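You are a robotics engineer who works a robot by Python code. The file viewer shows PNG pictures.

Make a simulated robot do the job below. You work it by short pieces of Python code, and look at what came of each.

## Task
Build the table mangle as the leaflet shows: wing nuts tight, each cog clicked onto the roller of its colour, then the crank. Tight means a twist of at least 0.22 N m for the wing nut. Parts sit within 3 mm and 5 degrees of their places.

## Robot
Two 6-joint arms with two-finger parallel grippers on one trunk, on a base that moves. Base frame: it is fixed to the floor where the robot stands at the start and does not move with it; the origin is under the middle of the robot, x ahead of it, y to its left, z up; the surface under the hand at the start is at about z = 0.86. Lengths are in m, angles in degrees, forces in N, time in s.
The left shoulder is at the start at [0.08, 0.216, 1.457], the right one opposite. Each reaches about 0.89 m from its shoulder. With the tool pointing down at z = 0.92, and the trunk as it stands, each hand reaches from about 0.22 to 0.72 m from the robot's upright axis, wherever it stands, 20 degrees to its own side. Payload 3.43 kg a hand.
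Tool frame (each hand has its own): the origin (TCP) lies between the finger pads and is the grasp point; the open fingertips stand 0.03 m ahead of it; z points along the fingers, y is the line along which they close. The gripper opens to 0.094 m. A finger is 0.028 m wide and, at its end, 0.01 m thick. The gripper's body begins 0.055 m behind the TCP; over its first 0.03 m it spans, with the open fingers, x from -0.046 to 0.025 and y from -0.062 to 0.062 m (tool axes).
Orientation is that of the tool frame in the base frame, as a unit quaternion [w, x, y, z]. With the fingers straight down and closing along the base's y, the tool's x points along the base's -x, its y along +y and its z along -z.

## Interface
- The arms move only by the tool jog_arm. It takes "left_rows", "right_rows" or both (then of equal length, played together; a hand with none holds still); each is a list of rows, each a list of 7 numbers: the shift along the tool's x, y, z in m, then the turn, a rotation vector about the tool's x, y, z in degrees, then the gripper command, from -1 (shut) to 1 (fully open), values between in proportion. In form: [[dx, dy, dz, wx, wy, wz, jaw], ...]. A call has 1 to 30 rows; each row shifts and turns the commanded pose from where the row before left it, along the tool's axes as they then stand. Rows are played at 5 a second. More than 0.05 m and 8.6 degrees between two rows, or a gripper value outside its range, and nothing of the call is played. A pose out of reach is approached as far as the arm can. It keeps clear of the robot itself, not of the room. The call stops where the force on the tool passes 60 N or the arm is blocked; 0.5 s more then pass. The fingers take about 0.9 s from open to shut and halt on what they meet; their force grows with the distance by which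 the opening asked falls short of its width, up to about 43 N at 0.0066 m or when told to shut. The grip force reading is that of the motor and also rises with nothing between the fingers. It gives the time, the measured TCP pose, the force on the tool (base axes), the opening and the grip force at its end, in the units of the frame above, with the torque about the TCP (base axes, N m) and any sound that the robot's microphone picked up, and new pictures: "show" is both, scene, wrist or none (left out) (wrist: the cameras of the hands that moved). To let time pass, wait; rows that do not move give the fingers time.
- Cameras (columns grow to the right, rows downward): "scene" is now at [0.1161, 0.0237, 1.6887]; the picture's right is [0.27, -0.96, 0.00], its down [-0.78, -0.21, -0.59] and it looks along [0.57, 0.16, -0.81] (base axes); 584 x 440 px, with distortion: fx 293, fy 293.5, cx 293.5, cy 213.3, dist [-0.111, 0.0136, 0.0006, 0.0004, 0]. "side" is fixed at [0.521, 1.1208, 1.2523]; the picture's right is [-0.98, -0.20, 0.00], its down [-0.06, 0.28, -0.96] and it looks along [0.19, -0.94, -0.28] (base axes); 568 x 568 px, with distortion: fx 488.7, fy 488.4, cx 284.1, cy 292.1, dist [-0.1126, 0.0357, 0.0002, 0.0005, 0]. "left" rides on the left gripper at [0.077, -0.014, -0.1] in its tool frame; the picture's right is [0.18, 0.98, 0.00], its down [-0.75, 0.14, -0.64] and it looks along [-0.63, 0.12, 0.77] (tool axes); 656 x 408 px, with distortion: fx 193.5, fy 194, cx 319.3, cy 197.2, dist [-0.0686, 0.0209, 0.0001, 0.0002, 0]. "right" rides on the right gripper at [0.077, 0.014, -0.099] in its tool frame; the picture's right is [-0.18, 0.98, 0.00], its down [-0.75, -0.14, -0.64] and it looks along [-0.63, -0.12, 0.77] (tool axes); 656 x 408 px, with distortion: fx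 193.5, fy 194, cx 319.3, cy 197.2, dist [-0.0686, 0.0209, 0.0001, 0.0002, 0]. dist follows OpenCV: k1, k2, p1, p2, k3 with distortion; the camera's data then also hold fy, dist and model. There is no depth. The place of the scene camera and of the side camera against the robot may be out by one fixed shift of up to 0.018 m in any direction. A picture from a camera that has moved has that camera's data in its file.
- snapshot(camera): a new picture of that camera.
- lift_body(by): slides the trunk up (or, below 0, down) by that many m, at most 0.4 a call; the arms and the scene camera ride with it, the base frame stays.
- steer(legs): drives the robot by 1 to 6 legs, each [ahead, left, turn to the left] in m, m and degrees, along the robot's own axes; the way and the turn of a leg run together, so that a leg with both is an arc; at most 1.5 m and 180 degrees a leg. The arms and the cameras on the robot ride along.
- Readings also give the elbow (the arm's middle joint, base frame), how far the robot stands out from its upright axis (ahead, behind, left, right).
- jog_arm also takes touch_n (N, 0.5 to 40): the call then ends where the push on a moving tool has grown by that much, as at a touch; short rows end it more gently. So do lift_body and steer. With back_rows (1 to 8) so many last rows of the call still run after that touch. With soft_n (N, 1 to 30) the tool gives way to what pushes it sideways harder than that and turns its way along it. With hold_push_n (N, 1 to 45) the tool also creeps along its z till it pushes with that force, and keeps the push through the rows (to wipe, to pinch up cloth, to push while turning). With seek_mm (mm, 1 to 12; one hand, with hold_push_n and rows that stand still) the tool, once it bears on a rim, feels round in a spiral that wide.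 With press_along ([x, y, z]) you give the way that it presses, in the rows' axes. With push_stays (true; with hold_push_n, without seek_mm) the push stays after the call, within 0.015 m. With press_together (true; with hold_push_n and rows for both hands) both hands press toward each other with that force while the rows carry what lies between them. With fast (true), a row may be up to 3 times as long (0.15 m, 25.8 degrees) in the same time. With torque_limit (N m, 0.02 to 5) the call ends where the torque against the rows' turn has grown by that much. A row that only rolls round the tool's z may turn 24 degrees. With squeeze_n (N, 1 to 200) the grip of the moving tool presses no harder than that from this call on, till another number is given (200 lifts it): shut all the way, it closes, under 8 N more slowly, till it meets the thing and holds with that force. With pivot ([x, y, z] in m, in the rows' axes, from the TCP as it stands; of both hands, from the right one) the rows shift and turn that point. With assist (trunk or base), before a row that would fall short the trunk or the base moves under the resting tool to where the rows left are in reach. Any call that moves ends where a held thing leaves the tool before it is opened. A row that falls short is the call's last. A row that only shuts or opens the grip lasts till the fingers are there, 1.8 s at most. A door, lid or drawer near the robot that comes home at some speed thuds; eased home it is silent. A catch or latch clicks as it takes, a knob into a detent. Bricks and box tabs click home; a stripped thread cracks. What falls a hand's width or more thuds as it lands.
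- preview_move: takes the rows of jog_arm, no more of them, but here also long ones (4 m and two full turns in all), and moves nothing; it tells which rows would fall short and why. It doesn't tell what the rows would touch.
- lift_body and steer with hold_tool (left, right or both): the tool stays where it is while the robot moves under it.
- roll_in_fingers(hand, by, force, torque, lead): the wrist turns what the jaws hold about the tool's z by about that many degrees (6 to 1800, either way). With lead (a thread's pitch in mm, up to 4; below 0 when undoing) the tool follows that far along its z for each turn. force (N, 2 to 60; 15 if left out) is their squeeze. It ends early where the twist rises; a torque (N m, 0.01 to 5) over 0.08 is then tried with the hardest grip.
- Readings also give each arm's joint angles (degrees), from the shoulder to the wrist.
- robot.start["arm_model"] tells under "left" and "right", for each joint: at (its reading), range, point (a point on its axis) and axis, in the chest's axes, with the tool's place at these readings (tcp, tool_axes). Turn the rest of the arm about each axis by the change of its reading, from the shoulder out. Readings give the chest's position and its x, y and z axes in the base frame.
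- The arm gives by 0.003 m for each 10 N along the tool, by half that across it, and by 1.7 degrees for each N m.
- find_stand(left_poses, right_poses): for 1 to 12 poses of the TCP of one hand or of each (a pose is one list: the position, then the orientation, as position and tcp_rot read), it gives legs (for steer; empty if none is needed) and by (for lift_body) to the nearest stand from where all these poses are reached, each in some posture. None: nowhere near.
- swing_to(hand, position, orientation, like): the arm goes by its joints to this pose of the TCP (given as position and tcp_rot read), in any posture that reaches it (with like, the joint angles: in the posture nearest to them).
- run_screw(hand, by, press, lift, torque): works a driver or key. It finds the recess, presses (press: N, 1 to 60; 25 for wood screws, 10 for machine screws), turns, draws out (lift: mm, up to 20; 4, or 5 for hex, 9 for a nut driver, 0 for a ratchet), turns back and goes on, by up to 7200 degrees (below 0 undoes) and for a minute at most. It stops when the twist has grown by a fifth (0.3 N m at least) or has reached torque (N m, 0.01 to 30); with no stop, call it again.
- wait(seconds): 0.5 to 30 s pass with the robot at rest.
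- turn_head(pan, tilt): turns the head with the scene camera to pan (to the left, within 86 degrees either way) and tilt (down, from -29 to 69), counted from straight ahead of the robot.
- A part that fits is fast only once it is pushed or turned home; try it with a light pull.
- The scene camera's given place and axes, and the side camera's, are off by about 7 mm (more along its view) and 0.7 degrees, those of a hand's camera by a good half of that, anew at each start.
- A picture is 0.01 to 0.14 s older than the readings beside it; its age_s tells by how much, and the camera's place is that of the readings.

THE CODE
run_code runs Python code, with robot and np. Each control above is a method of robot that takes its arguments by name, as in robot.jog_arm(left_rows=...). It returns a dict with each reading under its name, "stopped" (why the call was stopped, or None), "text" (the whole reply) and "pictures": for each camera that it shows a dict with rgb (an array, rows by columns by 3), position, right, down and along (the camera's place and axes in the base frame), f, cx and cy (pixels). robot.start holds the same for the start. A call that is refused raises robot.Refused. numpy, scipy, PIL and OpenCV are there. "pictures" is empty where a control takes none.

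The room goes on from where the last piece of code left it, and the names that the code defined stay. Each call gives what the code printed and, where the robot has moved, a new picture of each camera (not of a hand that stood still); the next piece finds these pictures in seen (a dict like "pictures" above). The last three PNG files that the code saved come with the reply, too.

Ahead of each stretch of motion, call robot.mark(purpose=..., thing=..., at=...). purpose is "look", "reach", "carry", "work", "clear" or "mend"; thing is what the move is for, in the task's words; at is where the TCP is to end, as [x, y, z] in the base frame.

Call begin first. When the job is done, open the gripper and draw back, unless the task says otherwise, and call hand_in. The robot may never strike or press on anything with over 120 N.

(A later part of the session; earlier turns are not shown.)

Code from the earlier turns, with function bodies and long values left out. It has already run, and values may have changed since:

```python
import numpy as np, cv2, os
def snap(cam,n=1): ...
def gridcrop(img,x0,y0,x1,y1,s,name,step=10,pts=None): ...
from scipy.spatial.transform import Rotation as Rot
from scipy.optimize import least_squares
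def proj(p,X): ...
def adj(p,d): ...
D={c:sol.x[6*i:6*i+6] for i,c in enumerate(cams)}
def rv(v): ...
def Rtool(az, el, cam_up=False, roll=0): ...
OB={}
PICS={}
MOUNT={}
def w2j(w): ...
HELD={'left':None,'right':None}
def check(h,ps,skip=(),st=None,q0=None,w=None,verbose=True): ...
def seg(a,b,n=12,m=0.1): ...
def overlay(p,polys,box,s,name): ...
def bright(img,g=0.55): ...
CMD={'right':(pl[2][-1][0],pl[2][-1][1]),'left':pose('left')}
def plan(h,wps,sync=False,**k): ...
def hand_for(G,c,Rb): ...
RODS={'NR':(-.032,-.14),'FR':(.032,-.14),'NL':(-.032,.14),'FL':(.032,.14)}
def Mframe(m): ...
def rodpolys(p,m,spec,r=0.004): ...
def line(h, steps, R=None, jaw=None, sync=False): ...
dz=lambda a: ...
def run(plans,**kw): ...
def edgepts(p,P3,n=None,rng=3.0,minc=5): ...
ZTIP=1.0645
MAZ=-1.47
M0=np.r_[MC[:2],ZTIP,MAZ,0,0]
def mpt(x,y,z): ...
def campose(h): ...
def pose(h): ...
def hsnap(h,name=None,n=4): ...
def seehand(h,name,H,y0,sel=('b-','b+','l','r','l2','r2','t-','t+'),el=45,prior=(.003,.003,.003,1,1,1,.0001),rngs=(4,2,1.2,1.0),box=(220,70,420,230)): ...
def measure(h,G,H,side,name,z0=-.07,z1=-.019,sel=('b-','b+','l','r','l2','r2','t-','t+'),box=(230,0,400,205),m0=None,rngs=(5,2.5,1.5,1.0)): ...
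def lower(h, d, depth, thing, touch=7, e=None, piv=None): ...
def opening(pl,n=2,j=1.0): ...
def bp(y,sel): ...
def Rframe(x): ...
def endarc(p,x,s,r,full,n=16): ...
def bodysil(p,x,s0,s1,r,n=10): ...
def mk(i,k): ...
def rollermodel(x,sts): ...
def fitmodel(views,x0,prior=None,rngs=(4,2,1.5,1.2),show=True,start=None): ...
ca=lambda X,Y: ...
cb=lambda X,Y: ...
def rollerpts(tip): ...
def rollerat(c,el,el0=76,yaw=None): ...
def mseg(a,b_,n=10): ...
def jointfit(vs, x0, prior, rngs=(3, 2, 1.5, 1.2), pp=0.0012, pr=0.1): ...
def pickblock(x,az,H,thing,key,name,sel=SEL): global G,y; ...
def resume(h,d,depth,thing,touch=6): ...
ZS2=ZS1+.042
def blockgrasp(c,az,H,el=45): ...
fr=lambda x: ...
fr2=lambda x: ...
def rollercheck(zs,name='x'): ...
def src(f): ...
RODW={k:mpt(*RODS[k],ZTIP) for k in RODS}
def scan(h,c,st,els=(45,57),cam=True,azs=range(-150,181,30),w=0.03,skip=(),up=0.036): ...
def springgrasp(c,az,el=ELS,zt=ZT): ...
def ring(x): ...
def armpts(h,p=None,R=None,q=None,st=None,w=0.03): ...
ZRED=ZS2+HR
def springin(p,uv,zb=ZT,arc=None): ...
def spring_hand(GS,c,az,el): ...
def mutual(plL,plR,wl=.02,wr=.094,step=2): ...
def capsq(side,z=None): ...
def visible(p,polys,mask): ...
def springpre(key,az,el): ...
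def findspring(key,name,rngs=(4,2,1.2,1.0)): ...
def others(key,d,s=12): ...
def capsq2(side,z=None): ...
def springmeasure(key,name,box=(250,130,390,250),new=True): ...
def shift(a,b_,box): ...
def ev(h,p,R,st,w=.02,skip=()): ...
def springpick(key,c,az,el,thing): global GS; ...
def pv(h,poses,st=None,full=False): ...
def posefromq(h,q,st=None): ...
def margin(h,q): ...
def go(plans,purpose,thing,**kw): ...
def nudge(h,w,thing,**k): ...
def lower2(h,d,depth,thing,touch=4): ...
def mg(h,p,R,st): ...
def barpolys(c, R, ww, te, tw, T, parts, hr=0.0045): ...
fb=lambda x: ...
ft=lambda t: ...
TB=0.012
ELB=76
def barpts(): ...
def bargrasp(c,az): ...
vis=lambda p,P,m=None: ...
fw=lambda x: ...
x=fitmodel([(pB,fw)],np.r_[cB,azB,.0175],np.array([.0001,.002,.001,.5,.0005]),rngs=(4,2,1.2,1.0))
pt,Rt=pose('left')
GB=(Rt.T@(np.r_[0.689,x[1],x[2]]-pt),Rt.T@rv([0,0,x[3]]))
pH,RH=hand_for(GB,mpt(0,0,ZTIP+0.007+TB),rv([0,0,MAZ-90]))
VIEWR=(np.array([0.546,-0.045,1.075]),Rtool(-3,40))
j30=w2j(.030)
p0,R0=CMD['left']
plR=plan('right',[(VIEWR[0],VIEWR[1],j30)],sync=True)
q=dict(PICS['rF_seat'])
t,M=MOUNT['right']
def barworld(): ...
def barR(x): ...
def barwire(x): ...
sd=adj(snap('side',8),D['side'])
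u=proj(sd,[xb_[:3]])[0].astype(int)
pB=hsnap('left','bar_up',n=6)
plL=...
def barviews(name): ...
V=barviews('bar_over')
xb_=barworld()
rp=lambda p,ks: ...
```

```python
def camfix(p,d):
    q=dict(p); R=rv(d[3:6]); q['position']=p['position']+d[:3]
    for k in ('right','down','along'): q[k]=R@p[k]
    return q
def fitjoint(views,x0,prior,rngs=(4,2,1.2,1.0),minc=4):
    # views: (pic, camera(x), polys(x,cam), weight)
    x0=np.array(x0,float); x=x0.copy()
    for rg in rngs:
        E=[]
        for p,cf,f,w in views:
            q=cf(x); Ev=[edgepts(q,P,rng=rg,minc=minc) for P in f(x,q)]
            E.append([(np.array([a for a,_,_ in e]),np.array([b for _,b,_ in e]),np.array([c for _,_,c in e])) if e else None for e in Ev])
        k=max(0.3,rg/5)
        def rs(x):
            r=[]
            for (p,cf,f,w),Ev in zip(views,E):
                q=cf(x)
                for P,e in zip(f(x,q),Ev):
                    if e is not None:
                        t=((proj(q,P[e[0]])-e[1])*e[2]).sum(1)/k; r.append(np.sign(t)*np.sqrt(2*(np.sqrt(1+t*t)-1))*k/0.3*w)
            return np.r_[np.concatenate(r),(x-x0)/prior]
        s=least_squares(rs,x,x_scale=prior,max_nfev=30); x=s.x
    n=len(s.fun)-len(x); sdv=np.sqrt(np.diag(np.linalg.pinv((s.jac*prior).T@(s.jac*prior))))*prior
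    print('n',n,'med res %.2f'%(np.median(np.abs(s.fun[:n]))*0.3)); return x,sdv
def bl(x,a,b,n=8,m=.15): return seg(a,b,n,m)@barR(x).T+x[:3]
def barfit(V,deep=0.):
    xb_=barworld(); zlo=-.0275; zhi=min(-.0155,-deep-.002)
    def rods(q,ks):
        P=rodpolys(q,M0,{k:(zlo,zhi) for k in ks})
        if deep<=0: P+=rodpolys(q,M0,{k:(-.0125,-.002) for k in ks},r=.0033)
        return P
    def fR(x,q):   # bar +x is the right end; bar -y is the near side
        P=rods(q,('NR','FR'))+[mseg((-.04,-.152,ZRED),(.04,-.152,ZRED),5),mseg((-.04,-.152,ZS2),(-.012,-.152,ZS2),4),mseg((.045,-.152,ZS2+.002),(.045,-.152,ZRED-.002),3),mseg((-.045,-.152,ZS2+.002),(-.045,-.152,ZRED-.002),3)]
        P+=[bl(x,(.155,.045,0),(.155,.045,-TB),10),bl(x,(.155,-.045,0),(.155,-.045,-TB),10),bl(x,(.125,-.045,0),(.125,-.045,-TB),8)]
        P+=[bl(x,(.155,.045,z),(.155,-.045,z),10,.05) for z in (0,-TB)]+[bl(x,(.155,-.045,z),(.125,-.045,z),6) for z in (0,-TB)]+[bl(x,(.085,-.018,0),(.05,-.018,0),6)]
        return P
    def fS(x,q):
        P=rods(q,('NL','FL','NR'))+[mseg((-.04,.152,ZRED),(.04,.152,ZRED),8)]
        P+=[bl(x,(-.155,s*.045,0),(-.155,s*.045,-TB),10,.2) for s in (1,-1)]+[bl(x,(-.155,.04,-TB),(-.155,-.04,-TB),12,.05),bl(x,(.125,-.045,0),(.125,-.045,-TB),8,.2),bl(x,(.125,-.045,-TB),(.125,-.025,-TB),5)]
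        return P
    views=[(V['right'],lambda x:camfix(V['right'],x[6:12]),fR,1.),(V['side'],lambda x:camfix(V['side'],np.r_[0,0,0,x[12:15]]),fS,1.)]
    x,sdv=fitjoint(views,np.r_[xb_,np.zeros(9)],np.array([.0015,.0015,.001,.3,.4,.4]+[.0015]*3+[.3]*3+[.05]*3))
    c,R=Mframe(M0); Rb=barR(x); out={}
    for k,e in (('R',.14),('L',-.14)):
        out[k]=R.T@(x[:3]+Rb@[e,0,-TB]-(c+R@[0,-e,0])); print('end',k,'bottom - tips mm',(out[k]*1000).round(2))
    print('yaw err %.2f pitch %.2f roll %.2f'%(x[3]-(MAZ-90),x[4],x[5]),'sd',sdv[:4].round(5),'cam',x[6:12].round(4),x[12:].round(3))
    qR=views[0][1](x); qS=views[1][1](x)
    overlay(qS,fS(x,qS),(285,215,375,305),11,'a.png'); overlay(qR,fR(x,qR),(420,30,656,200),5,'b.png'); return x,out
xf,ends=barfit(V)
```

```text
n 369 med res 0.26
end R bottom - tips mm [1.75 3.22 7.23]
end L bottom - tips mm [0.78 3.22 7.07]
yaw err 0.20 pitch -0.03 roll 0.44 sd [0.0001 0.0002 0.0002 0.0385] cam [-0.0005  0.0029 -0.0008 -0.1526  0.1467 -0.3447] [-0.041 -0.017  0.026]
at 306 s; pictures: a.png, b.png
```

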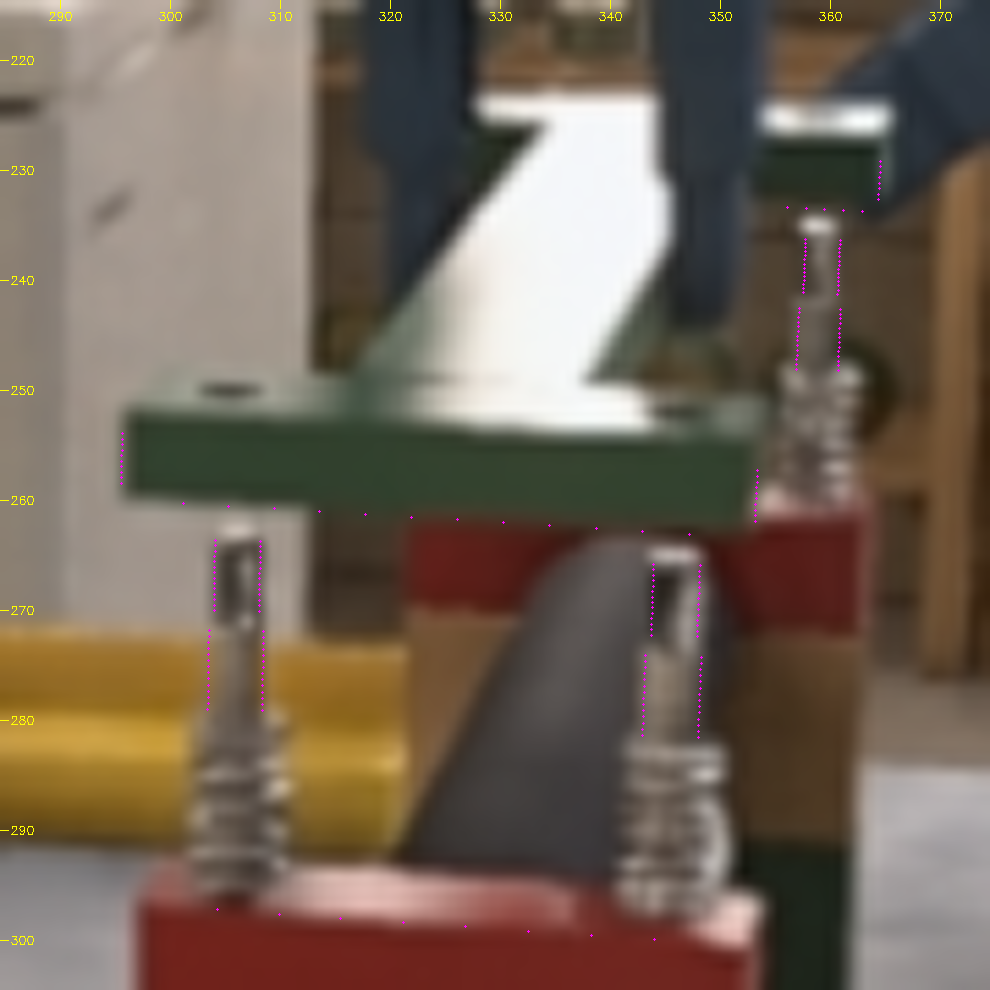

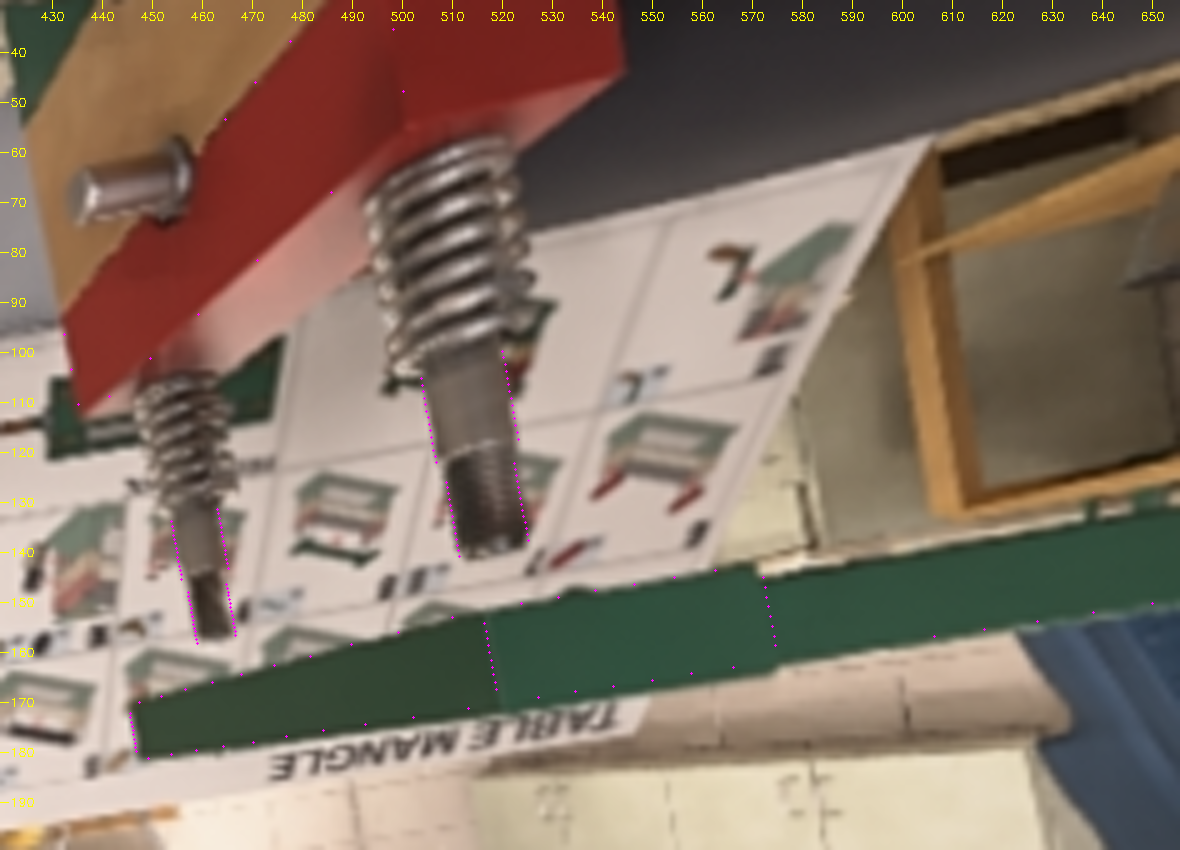

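```python
Rn=rv([0,0,-0.17])@CMD['left'][1]
r=nudge('left',[-.0013,-.0028,-.004],'top bar',R=Rn)
V=barviews('bar_near'); print(barworld()); xf,ends=barfit(V)
```

```text
left p [0.5994, 0.2363, 1.1022] F [-1.3, -0.5, -5.4] T [0.02, 0.02, 0.0] w 0.0356 gf 43.4 q [-23.9, 25.4, 0.0, 91.2, 12.6, -108.5, -52.9]
t 306.9 stopped None chest [0.0781, 0.3598, 1.5044] {}
   left cam [0.5994 0.2364 1.1026] err mm [0.5 0.2 1.1] rot [-0.07  0.04  0.28]
[  0.6      0.2317   1.0806 -91.3566  -0.0698  -0.0401]
n 378 med res 0.23
end R bottom - tips mm [-0.12 -0.05  5.02]
end L bottom - tips mm [-1.43 -0.05  4.2 ]
yaw err 0.27 pitch -0.17 roll 0.68 sd [0.0001 0.0001 0.0001 0.0376] cam [-0.0007  0.0022 -0.0001 -0.1199  0.3543 -0.2685] [-0.015 -0.068  0.008]
at 307 s; pictures: scene, left, side, a.png, b.png
```

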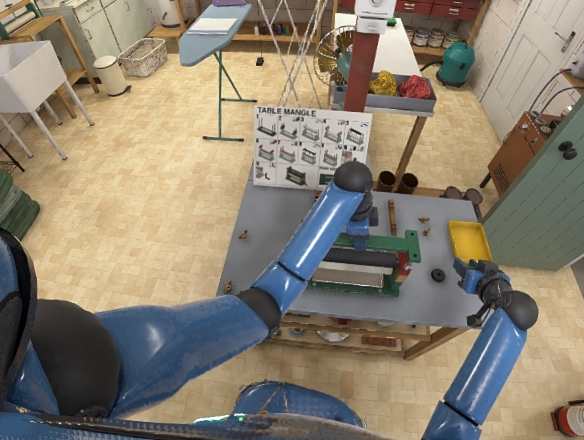

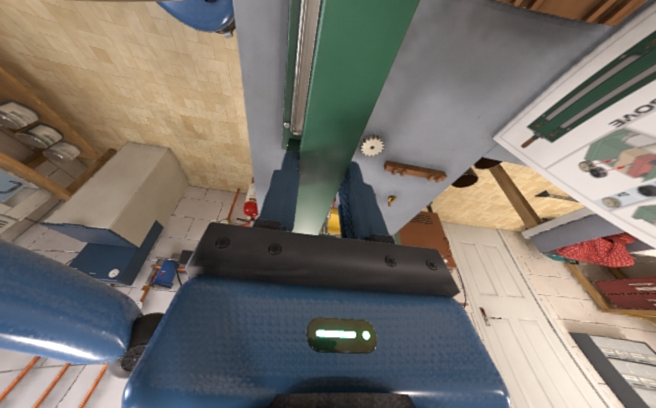

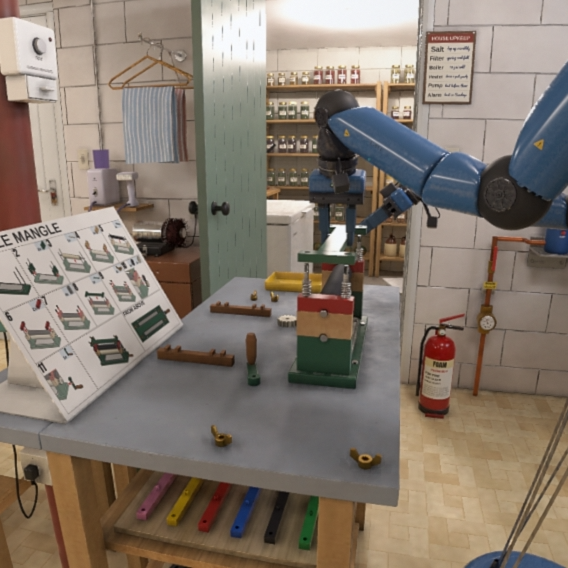

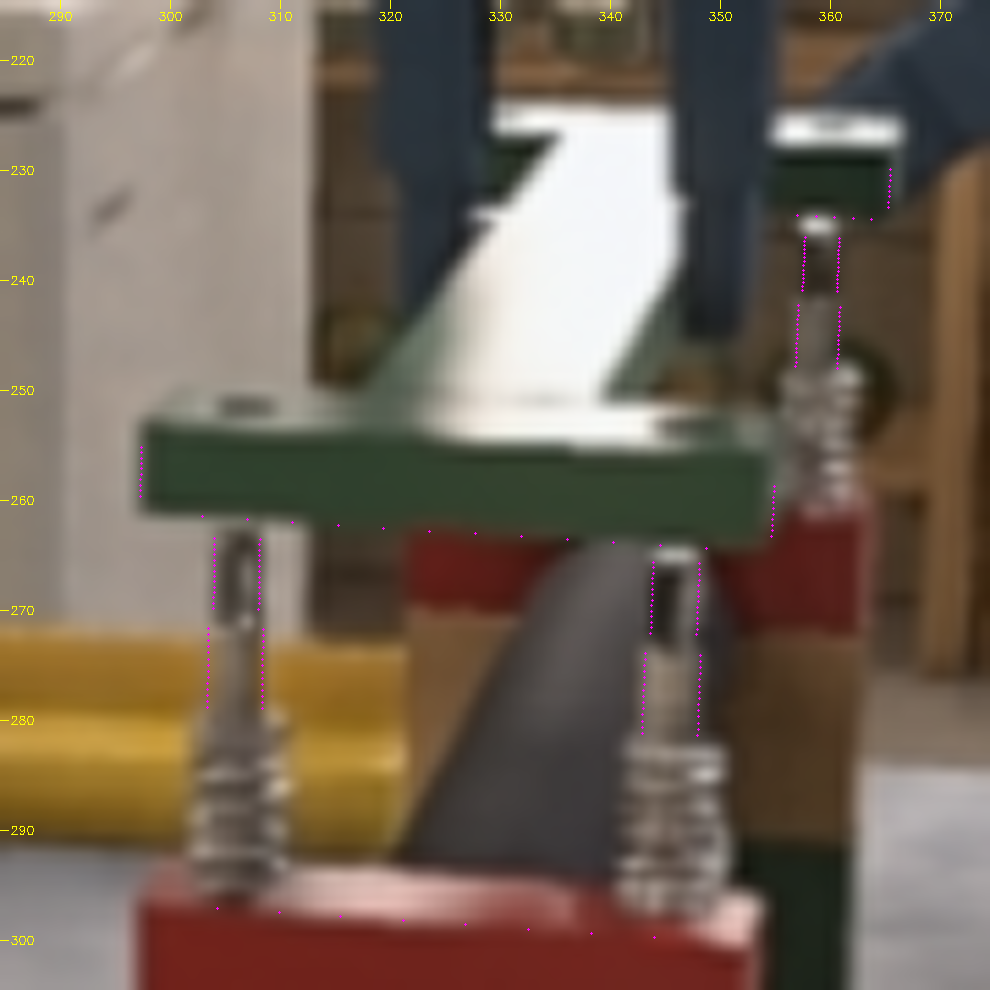

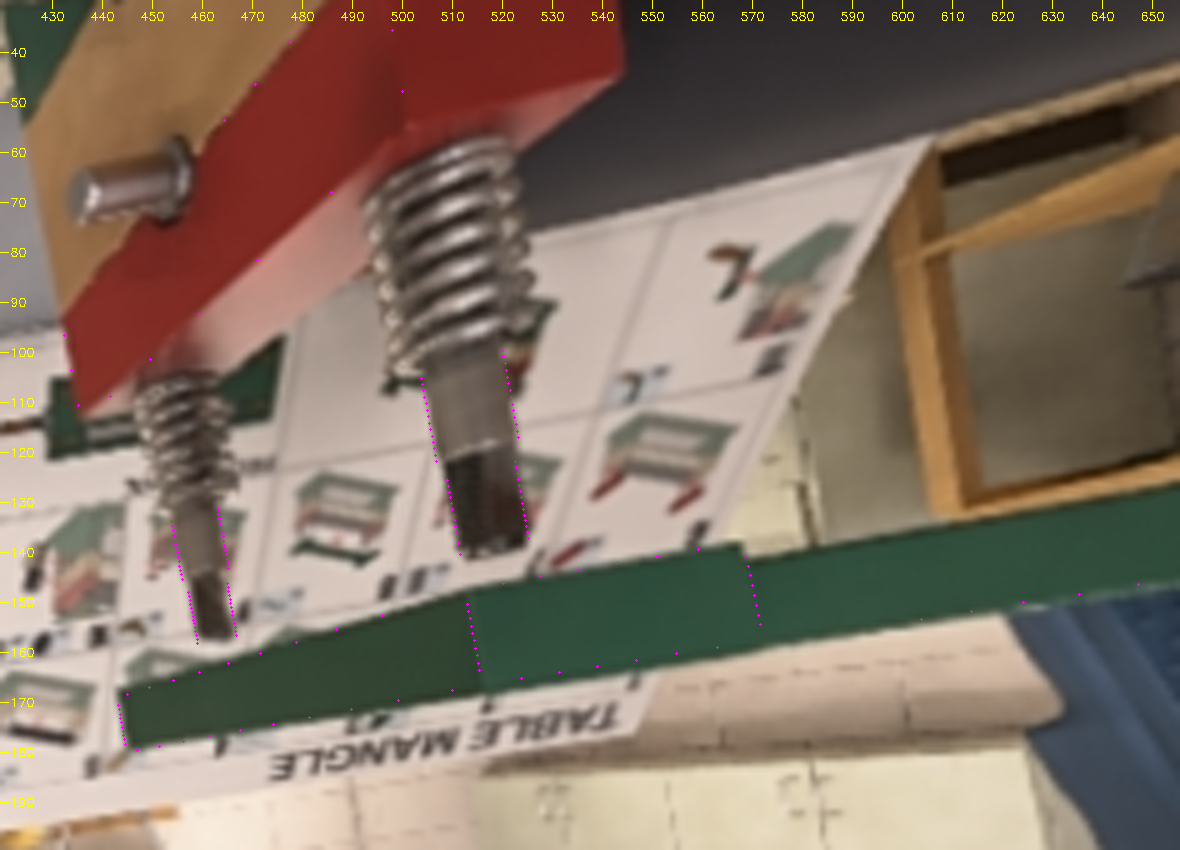

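```python
Rn=rv([0,0,-0.24])@rv([0,0.25,0])@CMD['left'][1]
r=nudge('left',[.0008+.00014,0,-.002],'top bar',R=Rn)
V=barviews('bar_near2'); print(barworld()); xf,ends=barfit(V)
```

```text
left p [0.6011, 0.2356, 1.1009] F [0.0, 0.1, -5.4] T [0.01, -0.02, 0.02] w 0.0356 gf 42.6 q [-23.8, 25.5, 0.0, 90.6, 12.6, -108.1, -53.6]
t 308.1 stopped None chest [0.0781, 0.3599, 1.5044] {}
   left cam [0.6003 0.2364 1.101 ] err mm [0.4 0.3 1.5] rot [-0.04 -0.2   0.04]
[  0.6008   0.2318   1.079  -91.8423  -0.0446  -0.0531]
n 375 med res 0.22
end R bottom - tips mm [0.01 0.61 2.89]
end L bottom - tips mm [1.13 0.61 1.96]
yaw err -0.23 pitch -0.19 roll -0.22 sd [0.0001 0.0001 0.0002 0.0383] cam [-0.0009  0.0021 -0.0021  0.1746 -0.0619 -0.2627] [-0.027 -0.022  0.019]
at 308 s; pictures: scene, side, a.png, b.png
```

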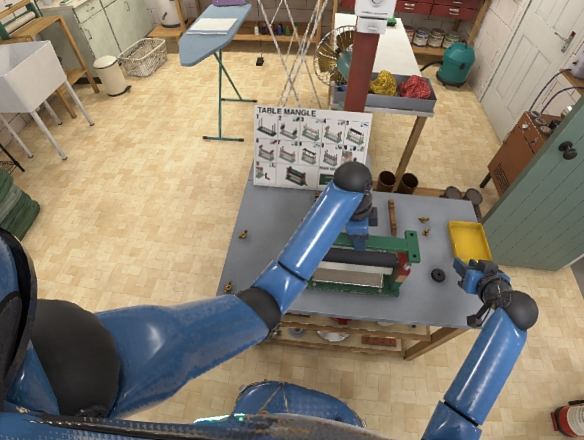

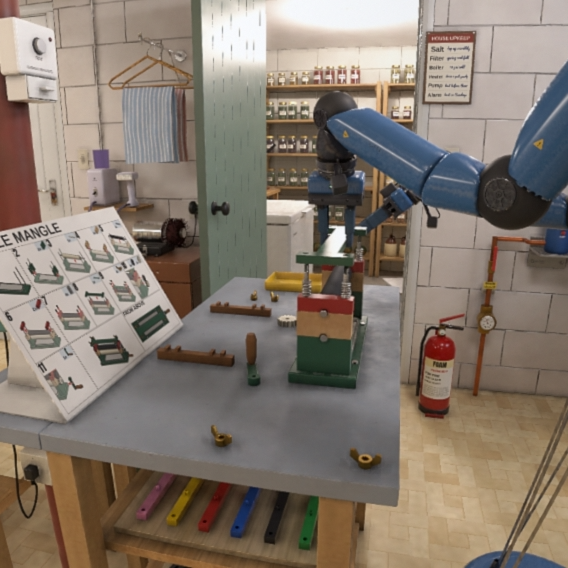

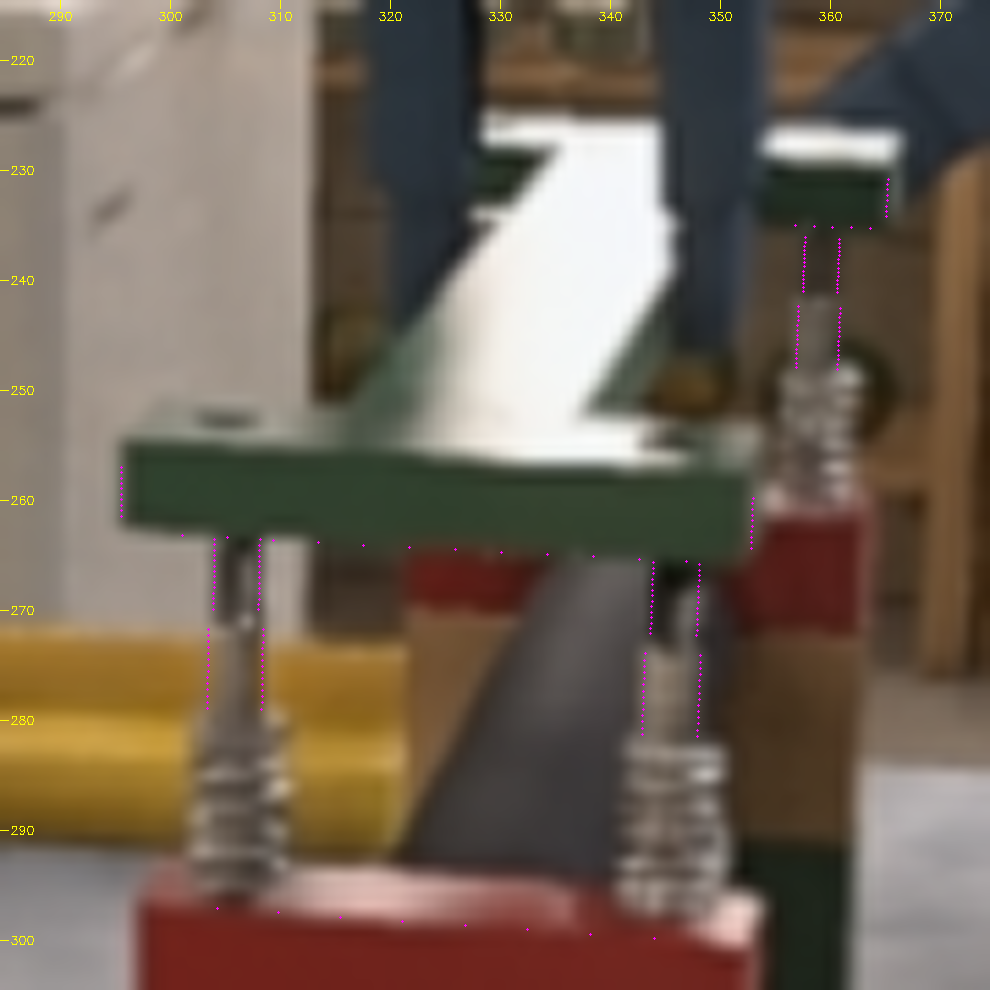

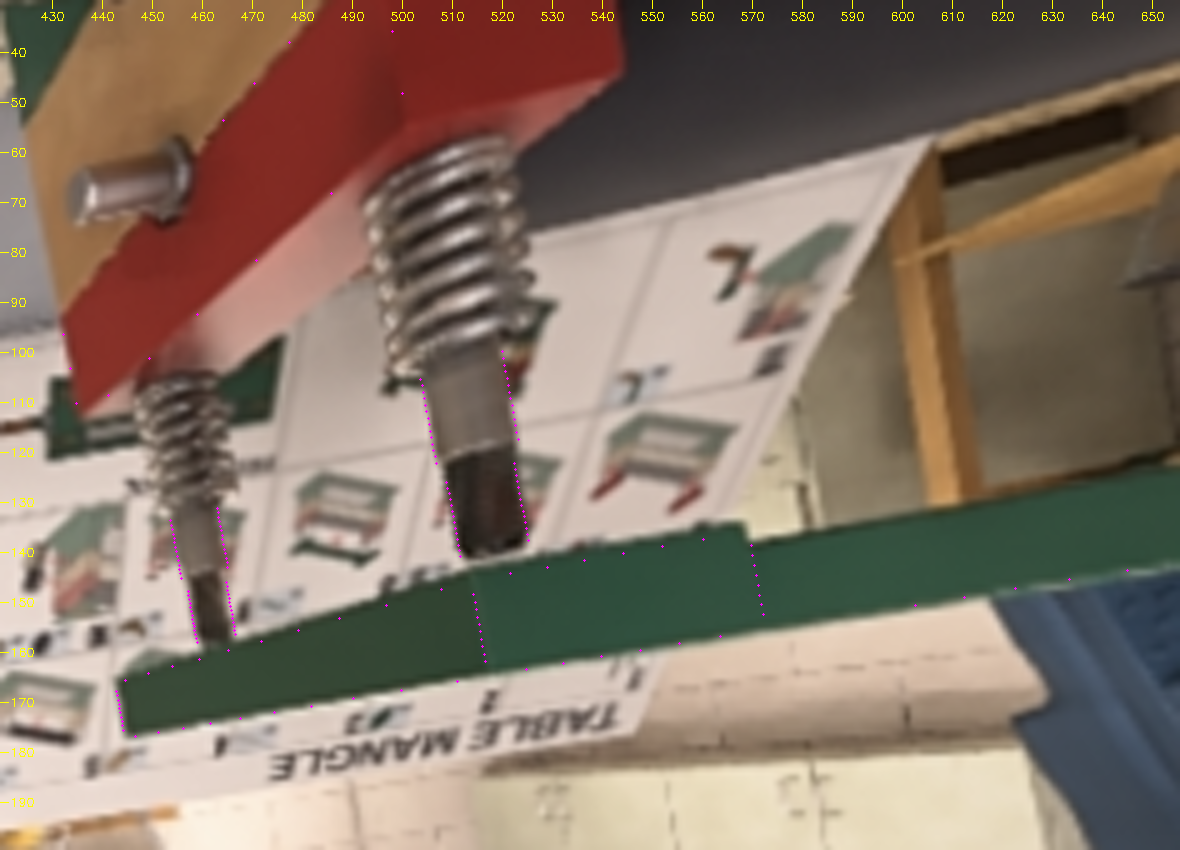

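```python
def barlower(w,yaw,gap,touch=6):
    Rn=rv([0,0,yaw])@CMD['left'][1]; w=np.array(w,float); rest=0.0295+gap
    st=[w*.6,w*.4,dz(-.0005)]+[dz(-.0015)]*2+[dz(-.0025)]*int(np.ceil((rest+.004-.0035)/.0025))
    pl=line('left',st,R=Rn); robot.mark(purpose='carry',thing='top bar',at=(pl[2][-1][0]+dz(.005)).tolist()); z0=pose('left')[0][2]
    r=run({'left':pl},touch_n=touch); b=z0-pose('left')[0][2]-gap; print('below tips mm',round(b*1000,1)); return b
b=barlower([-.00055,-.0003,0],0.19,0.0025)
V=barviews('bar_t1'); xf,ends=barfit(V,deep=max(b,0.001)) if b<0.02 else (None,None)
if b>=0.02:
    gridcrop(V['side']['rgb'],285,215,375,305,11,'a.png'); gridcrop(V['right']['rgb'],420,30,656,200,5,'b.png')
```

```text
left p [0.6018, 0.2352, 1.0794] F [-0.7, 0.5, -5.6] T [-0.01, 0.03, 0.02] w 0.0356 gf 43.5 q [-23.6, 24.3, 0.0, 88.6, 12.9, -104.7, -53.9]
t 311.5 stopped stopped in row 14 (left hand): the force on the tool changed by as much as was asked; the commanded pose now lies on the row's line, as far along as the tool got chest [0.0785, 0.3603, 1.5043] {}
   left cam [0.6011 0.2364 1.0799] err mm [1.9 0.5 0. ] rot [-0.66 -0.06  0.2 ]
below tips mm 18.6
n 222 med res 0.23
end R bottom - tips mm [  1.02  -0.04 -16.47]
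end L bottom - tips mm [  0.46  -0.09 -21.77]
yaw err 0.12 pitch -1.08 roll 0.16 sd [0.0001 0.0002 0.0002 0.0411] cam [-0.0008  0.0013  0.0008 -0.3794  0.5399 -0.2019] [-0.004 -0.037  0.012]
at 311 s; pictures: scene, left, side, a.png, b.png
```

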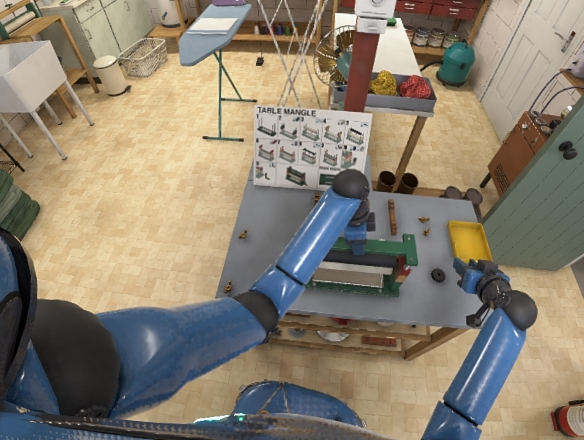

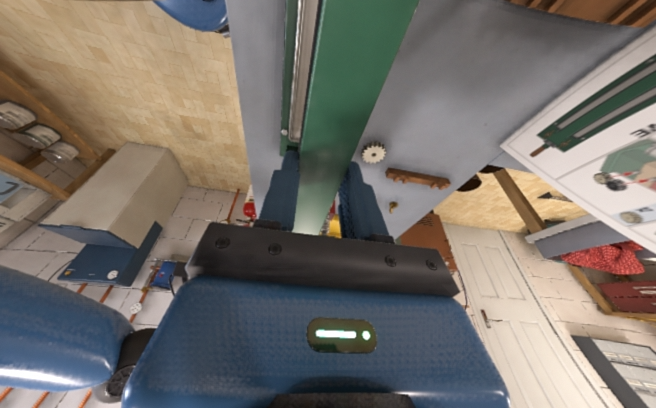

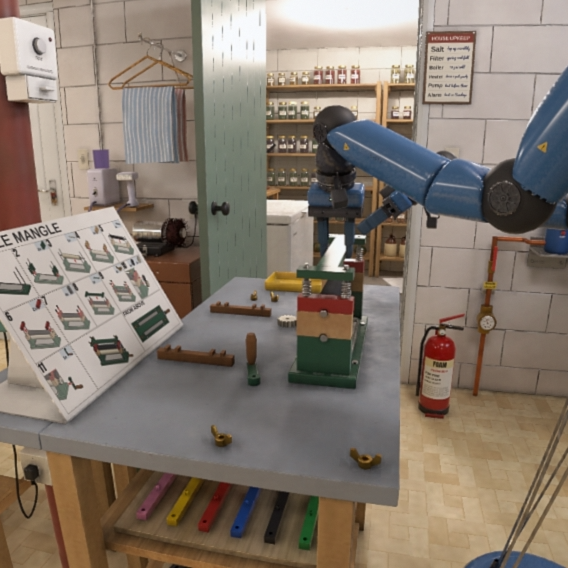

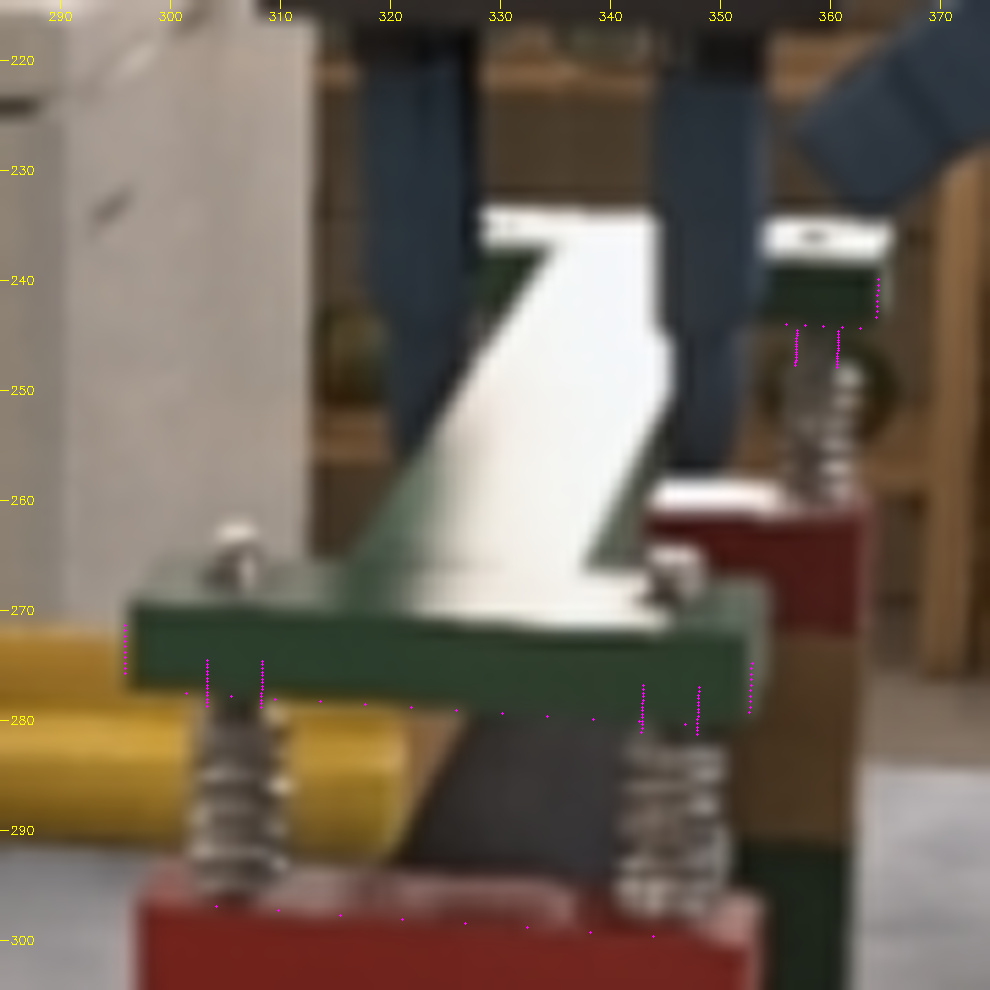

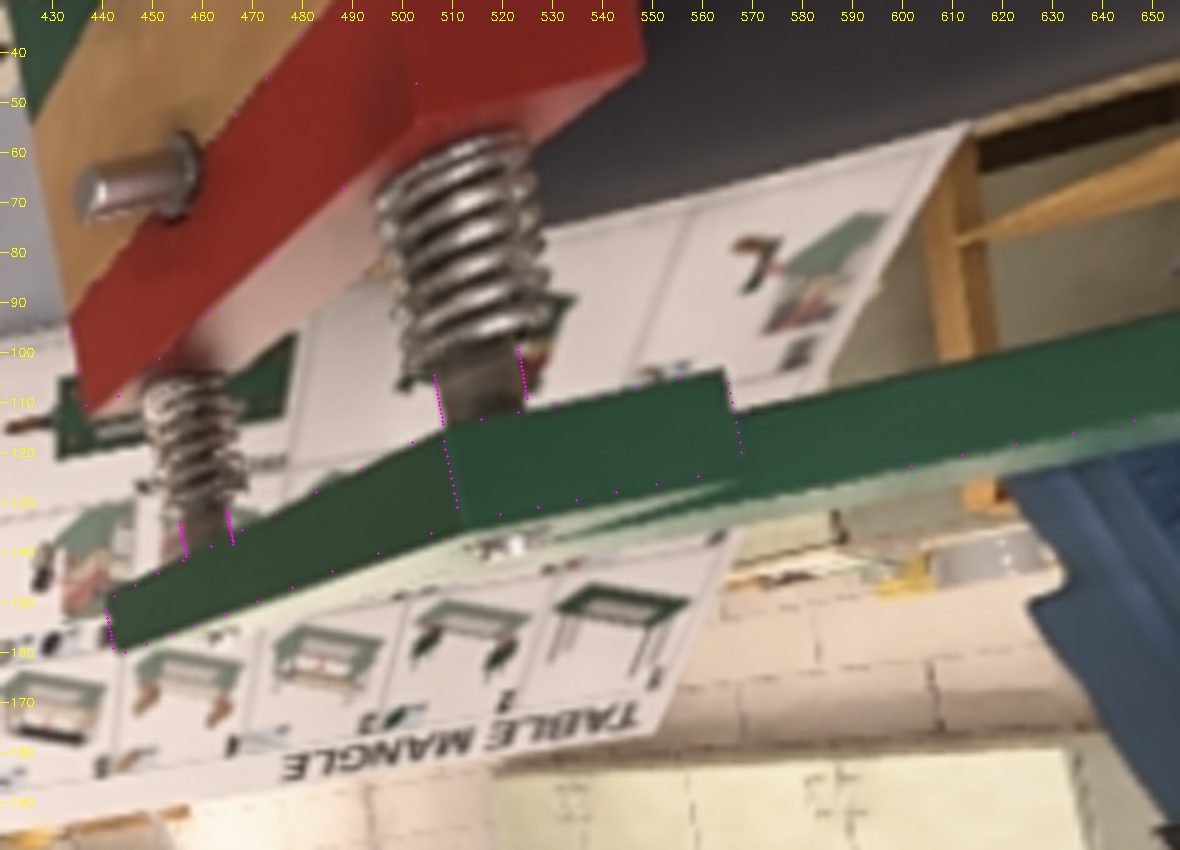

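```python
Rn=rv([0.3,0,-0.06])@CMD['left'][1]; w=np.array([-.0008,0,0])
pl=line('left',[w*.6,w*.4,dz(-.0005),dz(-.0015)]+[dz(-.002)]*8,R=Rn); robot.mark(purpose='carry',thing='top bar',at=(pl[2][-1][0]+dz(.006)).tolist()); z0=pose('left')[0][2]
r=run({'left':pl},touch_n=8); print('sank',z0-pose('left')[0][2])
V=barviews('bar_t2'); gridcrop(V['side']['rgb'],285,215,375,305,11,'a.png'); gridcrop(V['right']['rgb'],420,30,656,200,5,'b.png')
```

```text
left p [0.6009, 0.2357, 1.0705] F [1.1, 0.0, -3.9] T [0.02, 0.0, 0.24] w 0.0356 gf 43.1 q [-24.1, 24.2, 0.0, 87.2, 11.8, -103.6, -54.2]
t 314.2 stopped stopped in row 11 (left hand): the force on the tool changed by as much as was asked; the commanded pose now lies on the row's line, as far along as the tool got chest [0.0782, 0.3601, 1.5043] {}
   left cam [0.6002 0.2362 1.0707] err mm [1.7 0.3 0. ] rot [ 0.14 -0.29  0.16]
sank 0.009193412877157137
at 314 s; pictures: scene, left, side, a.png, b.png
```

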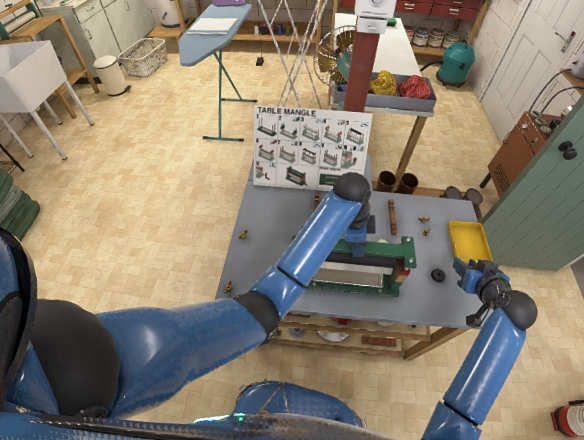

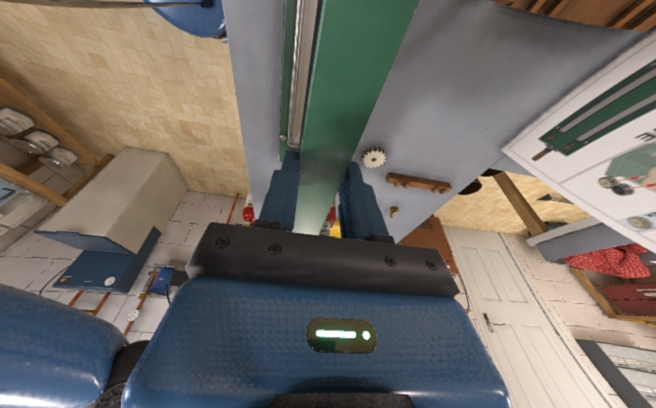

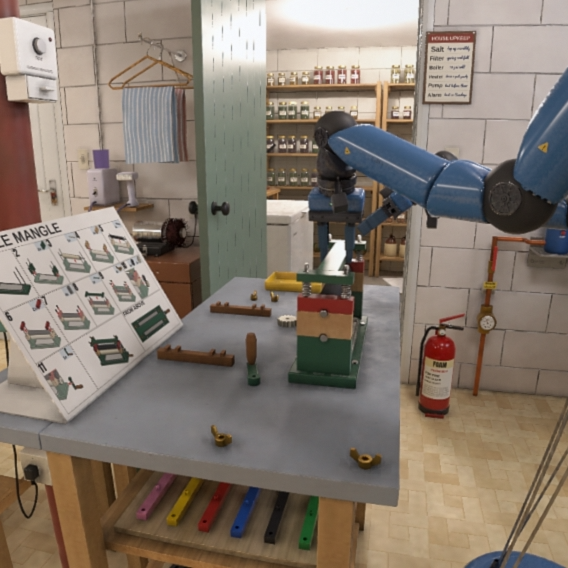

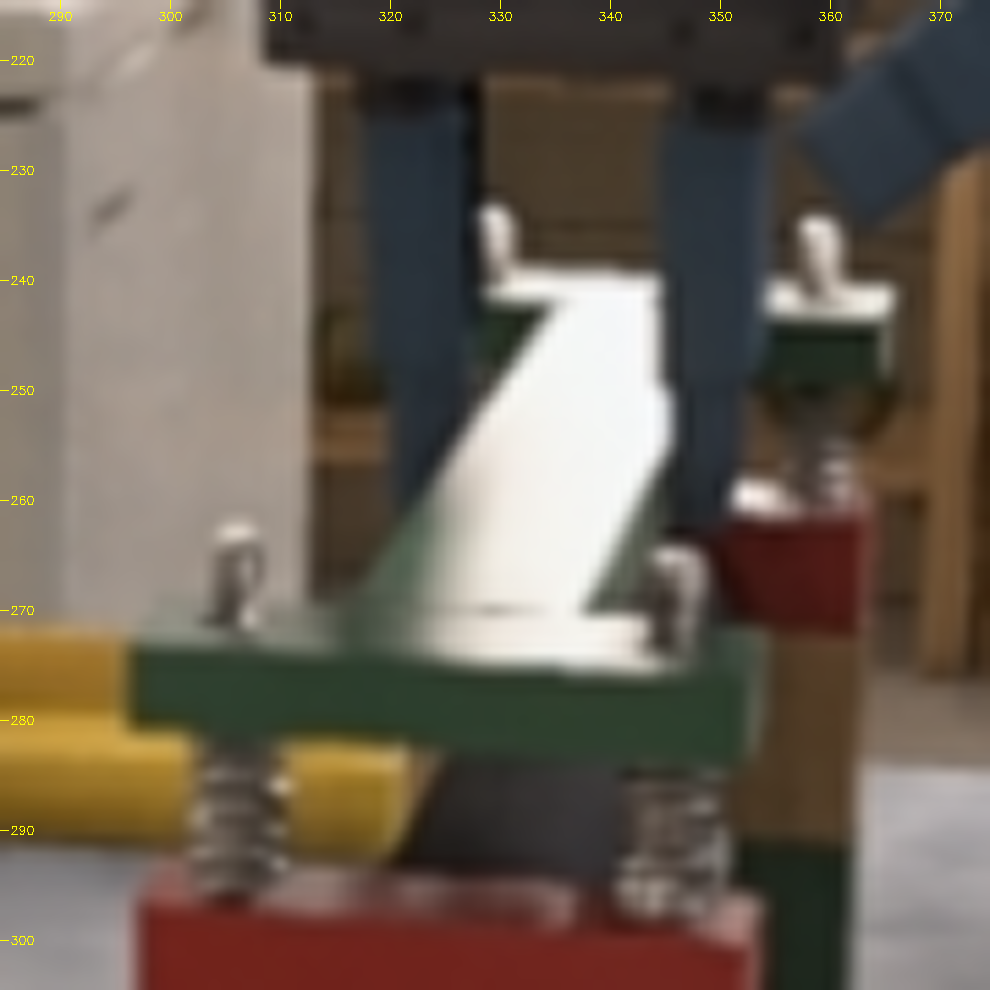

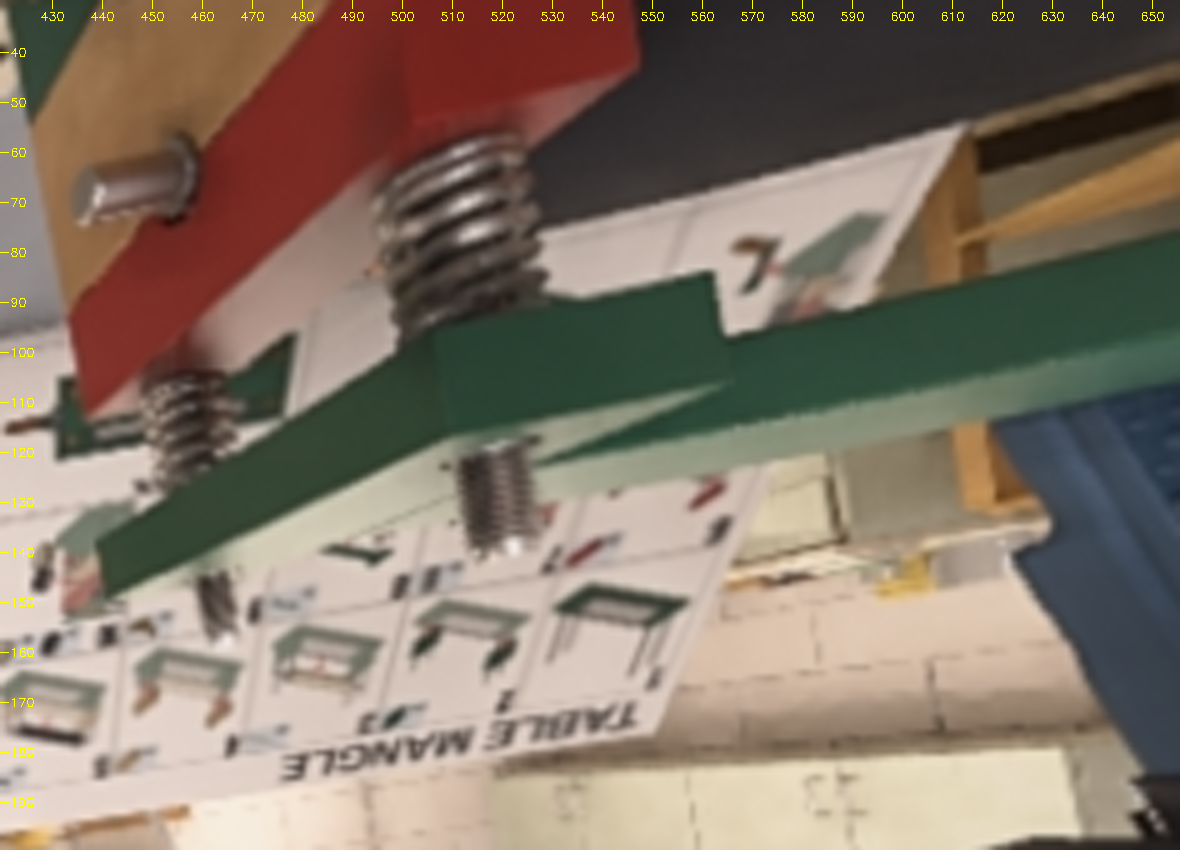

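```python
HELD['left']=None
ZBAR=ZTIP-0.0152
OB['TOP']=barpts()@rv([0,0,MAZ-90]).T+mpt(0,0,ZBAR)
print([k for k in PICS if k.startswith('rF')])
gridcrop(bright(PICS['rF_held']['rgb'],.8),175,15,325,140,7,'a.png')
gridcrop(bright(PICS['S1_in']['rgb'],.8),210,150,290,195,12,'b.png',step=5)
gridcrop(bright(V['right']['rgb'],.8),500,105,540,150,22,'c.png',step=5)
```

```text
['rF_pre', 'rF_in', 'rF_held', 'rF_over', 'rF_seat', 'rF_t1', 'rF_t2']
at 314 s; pictures: a.png, b.png, c.png
```

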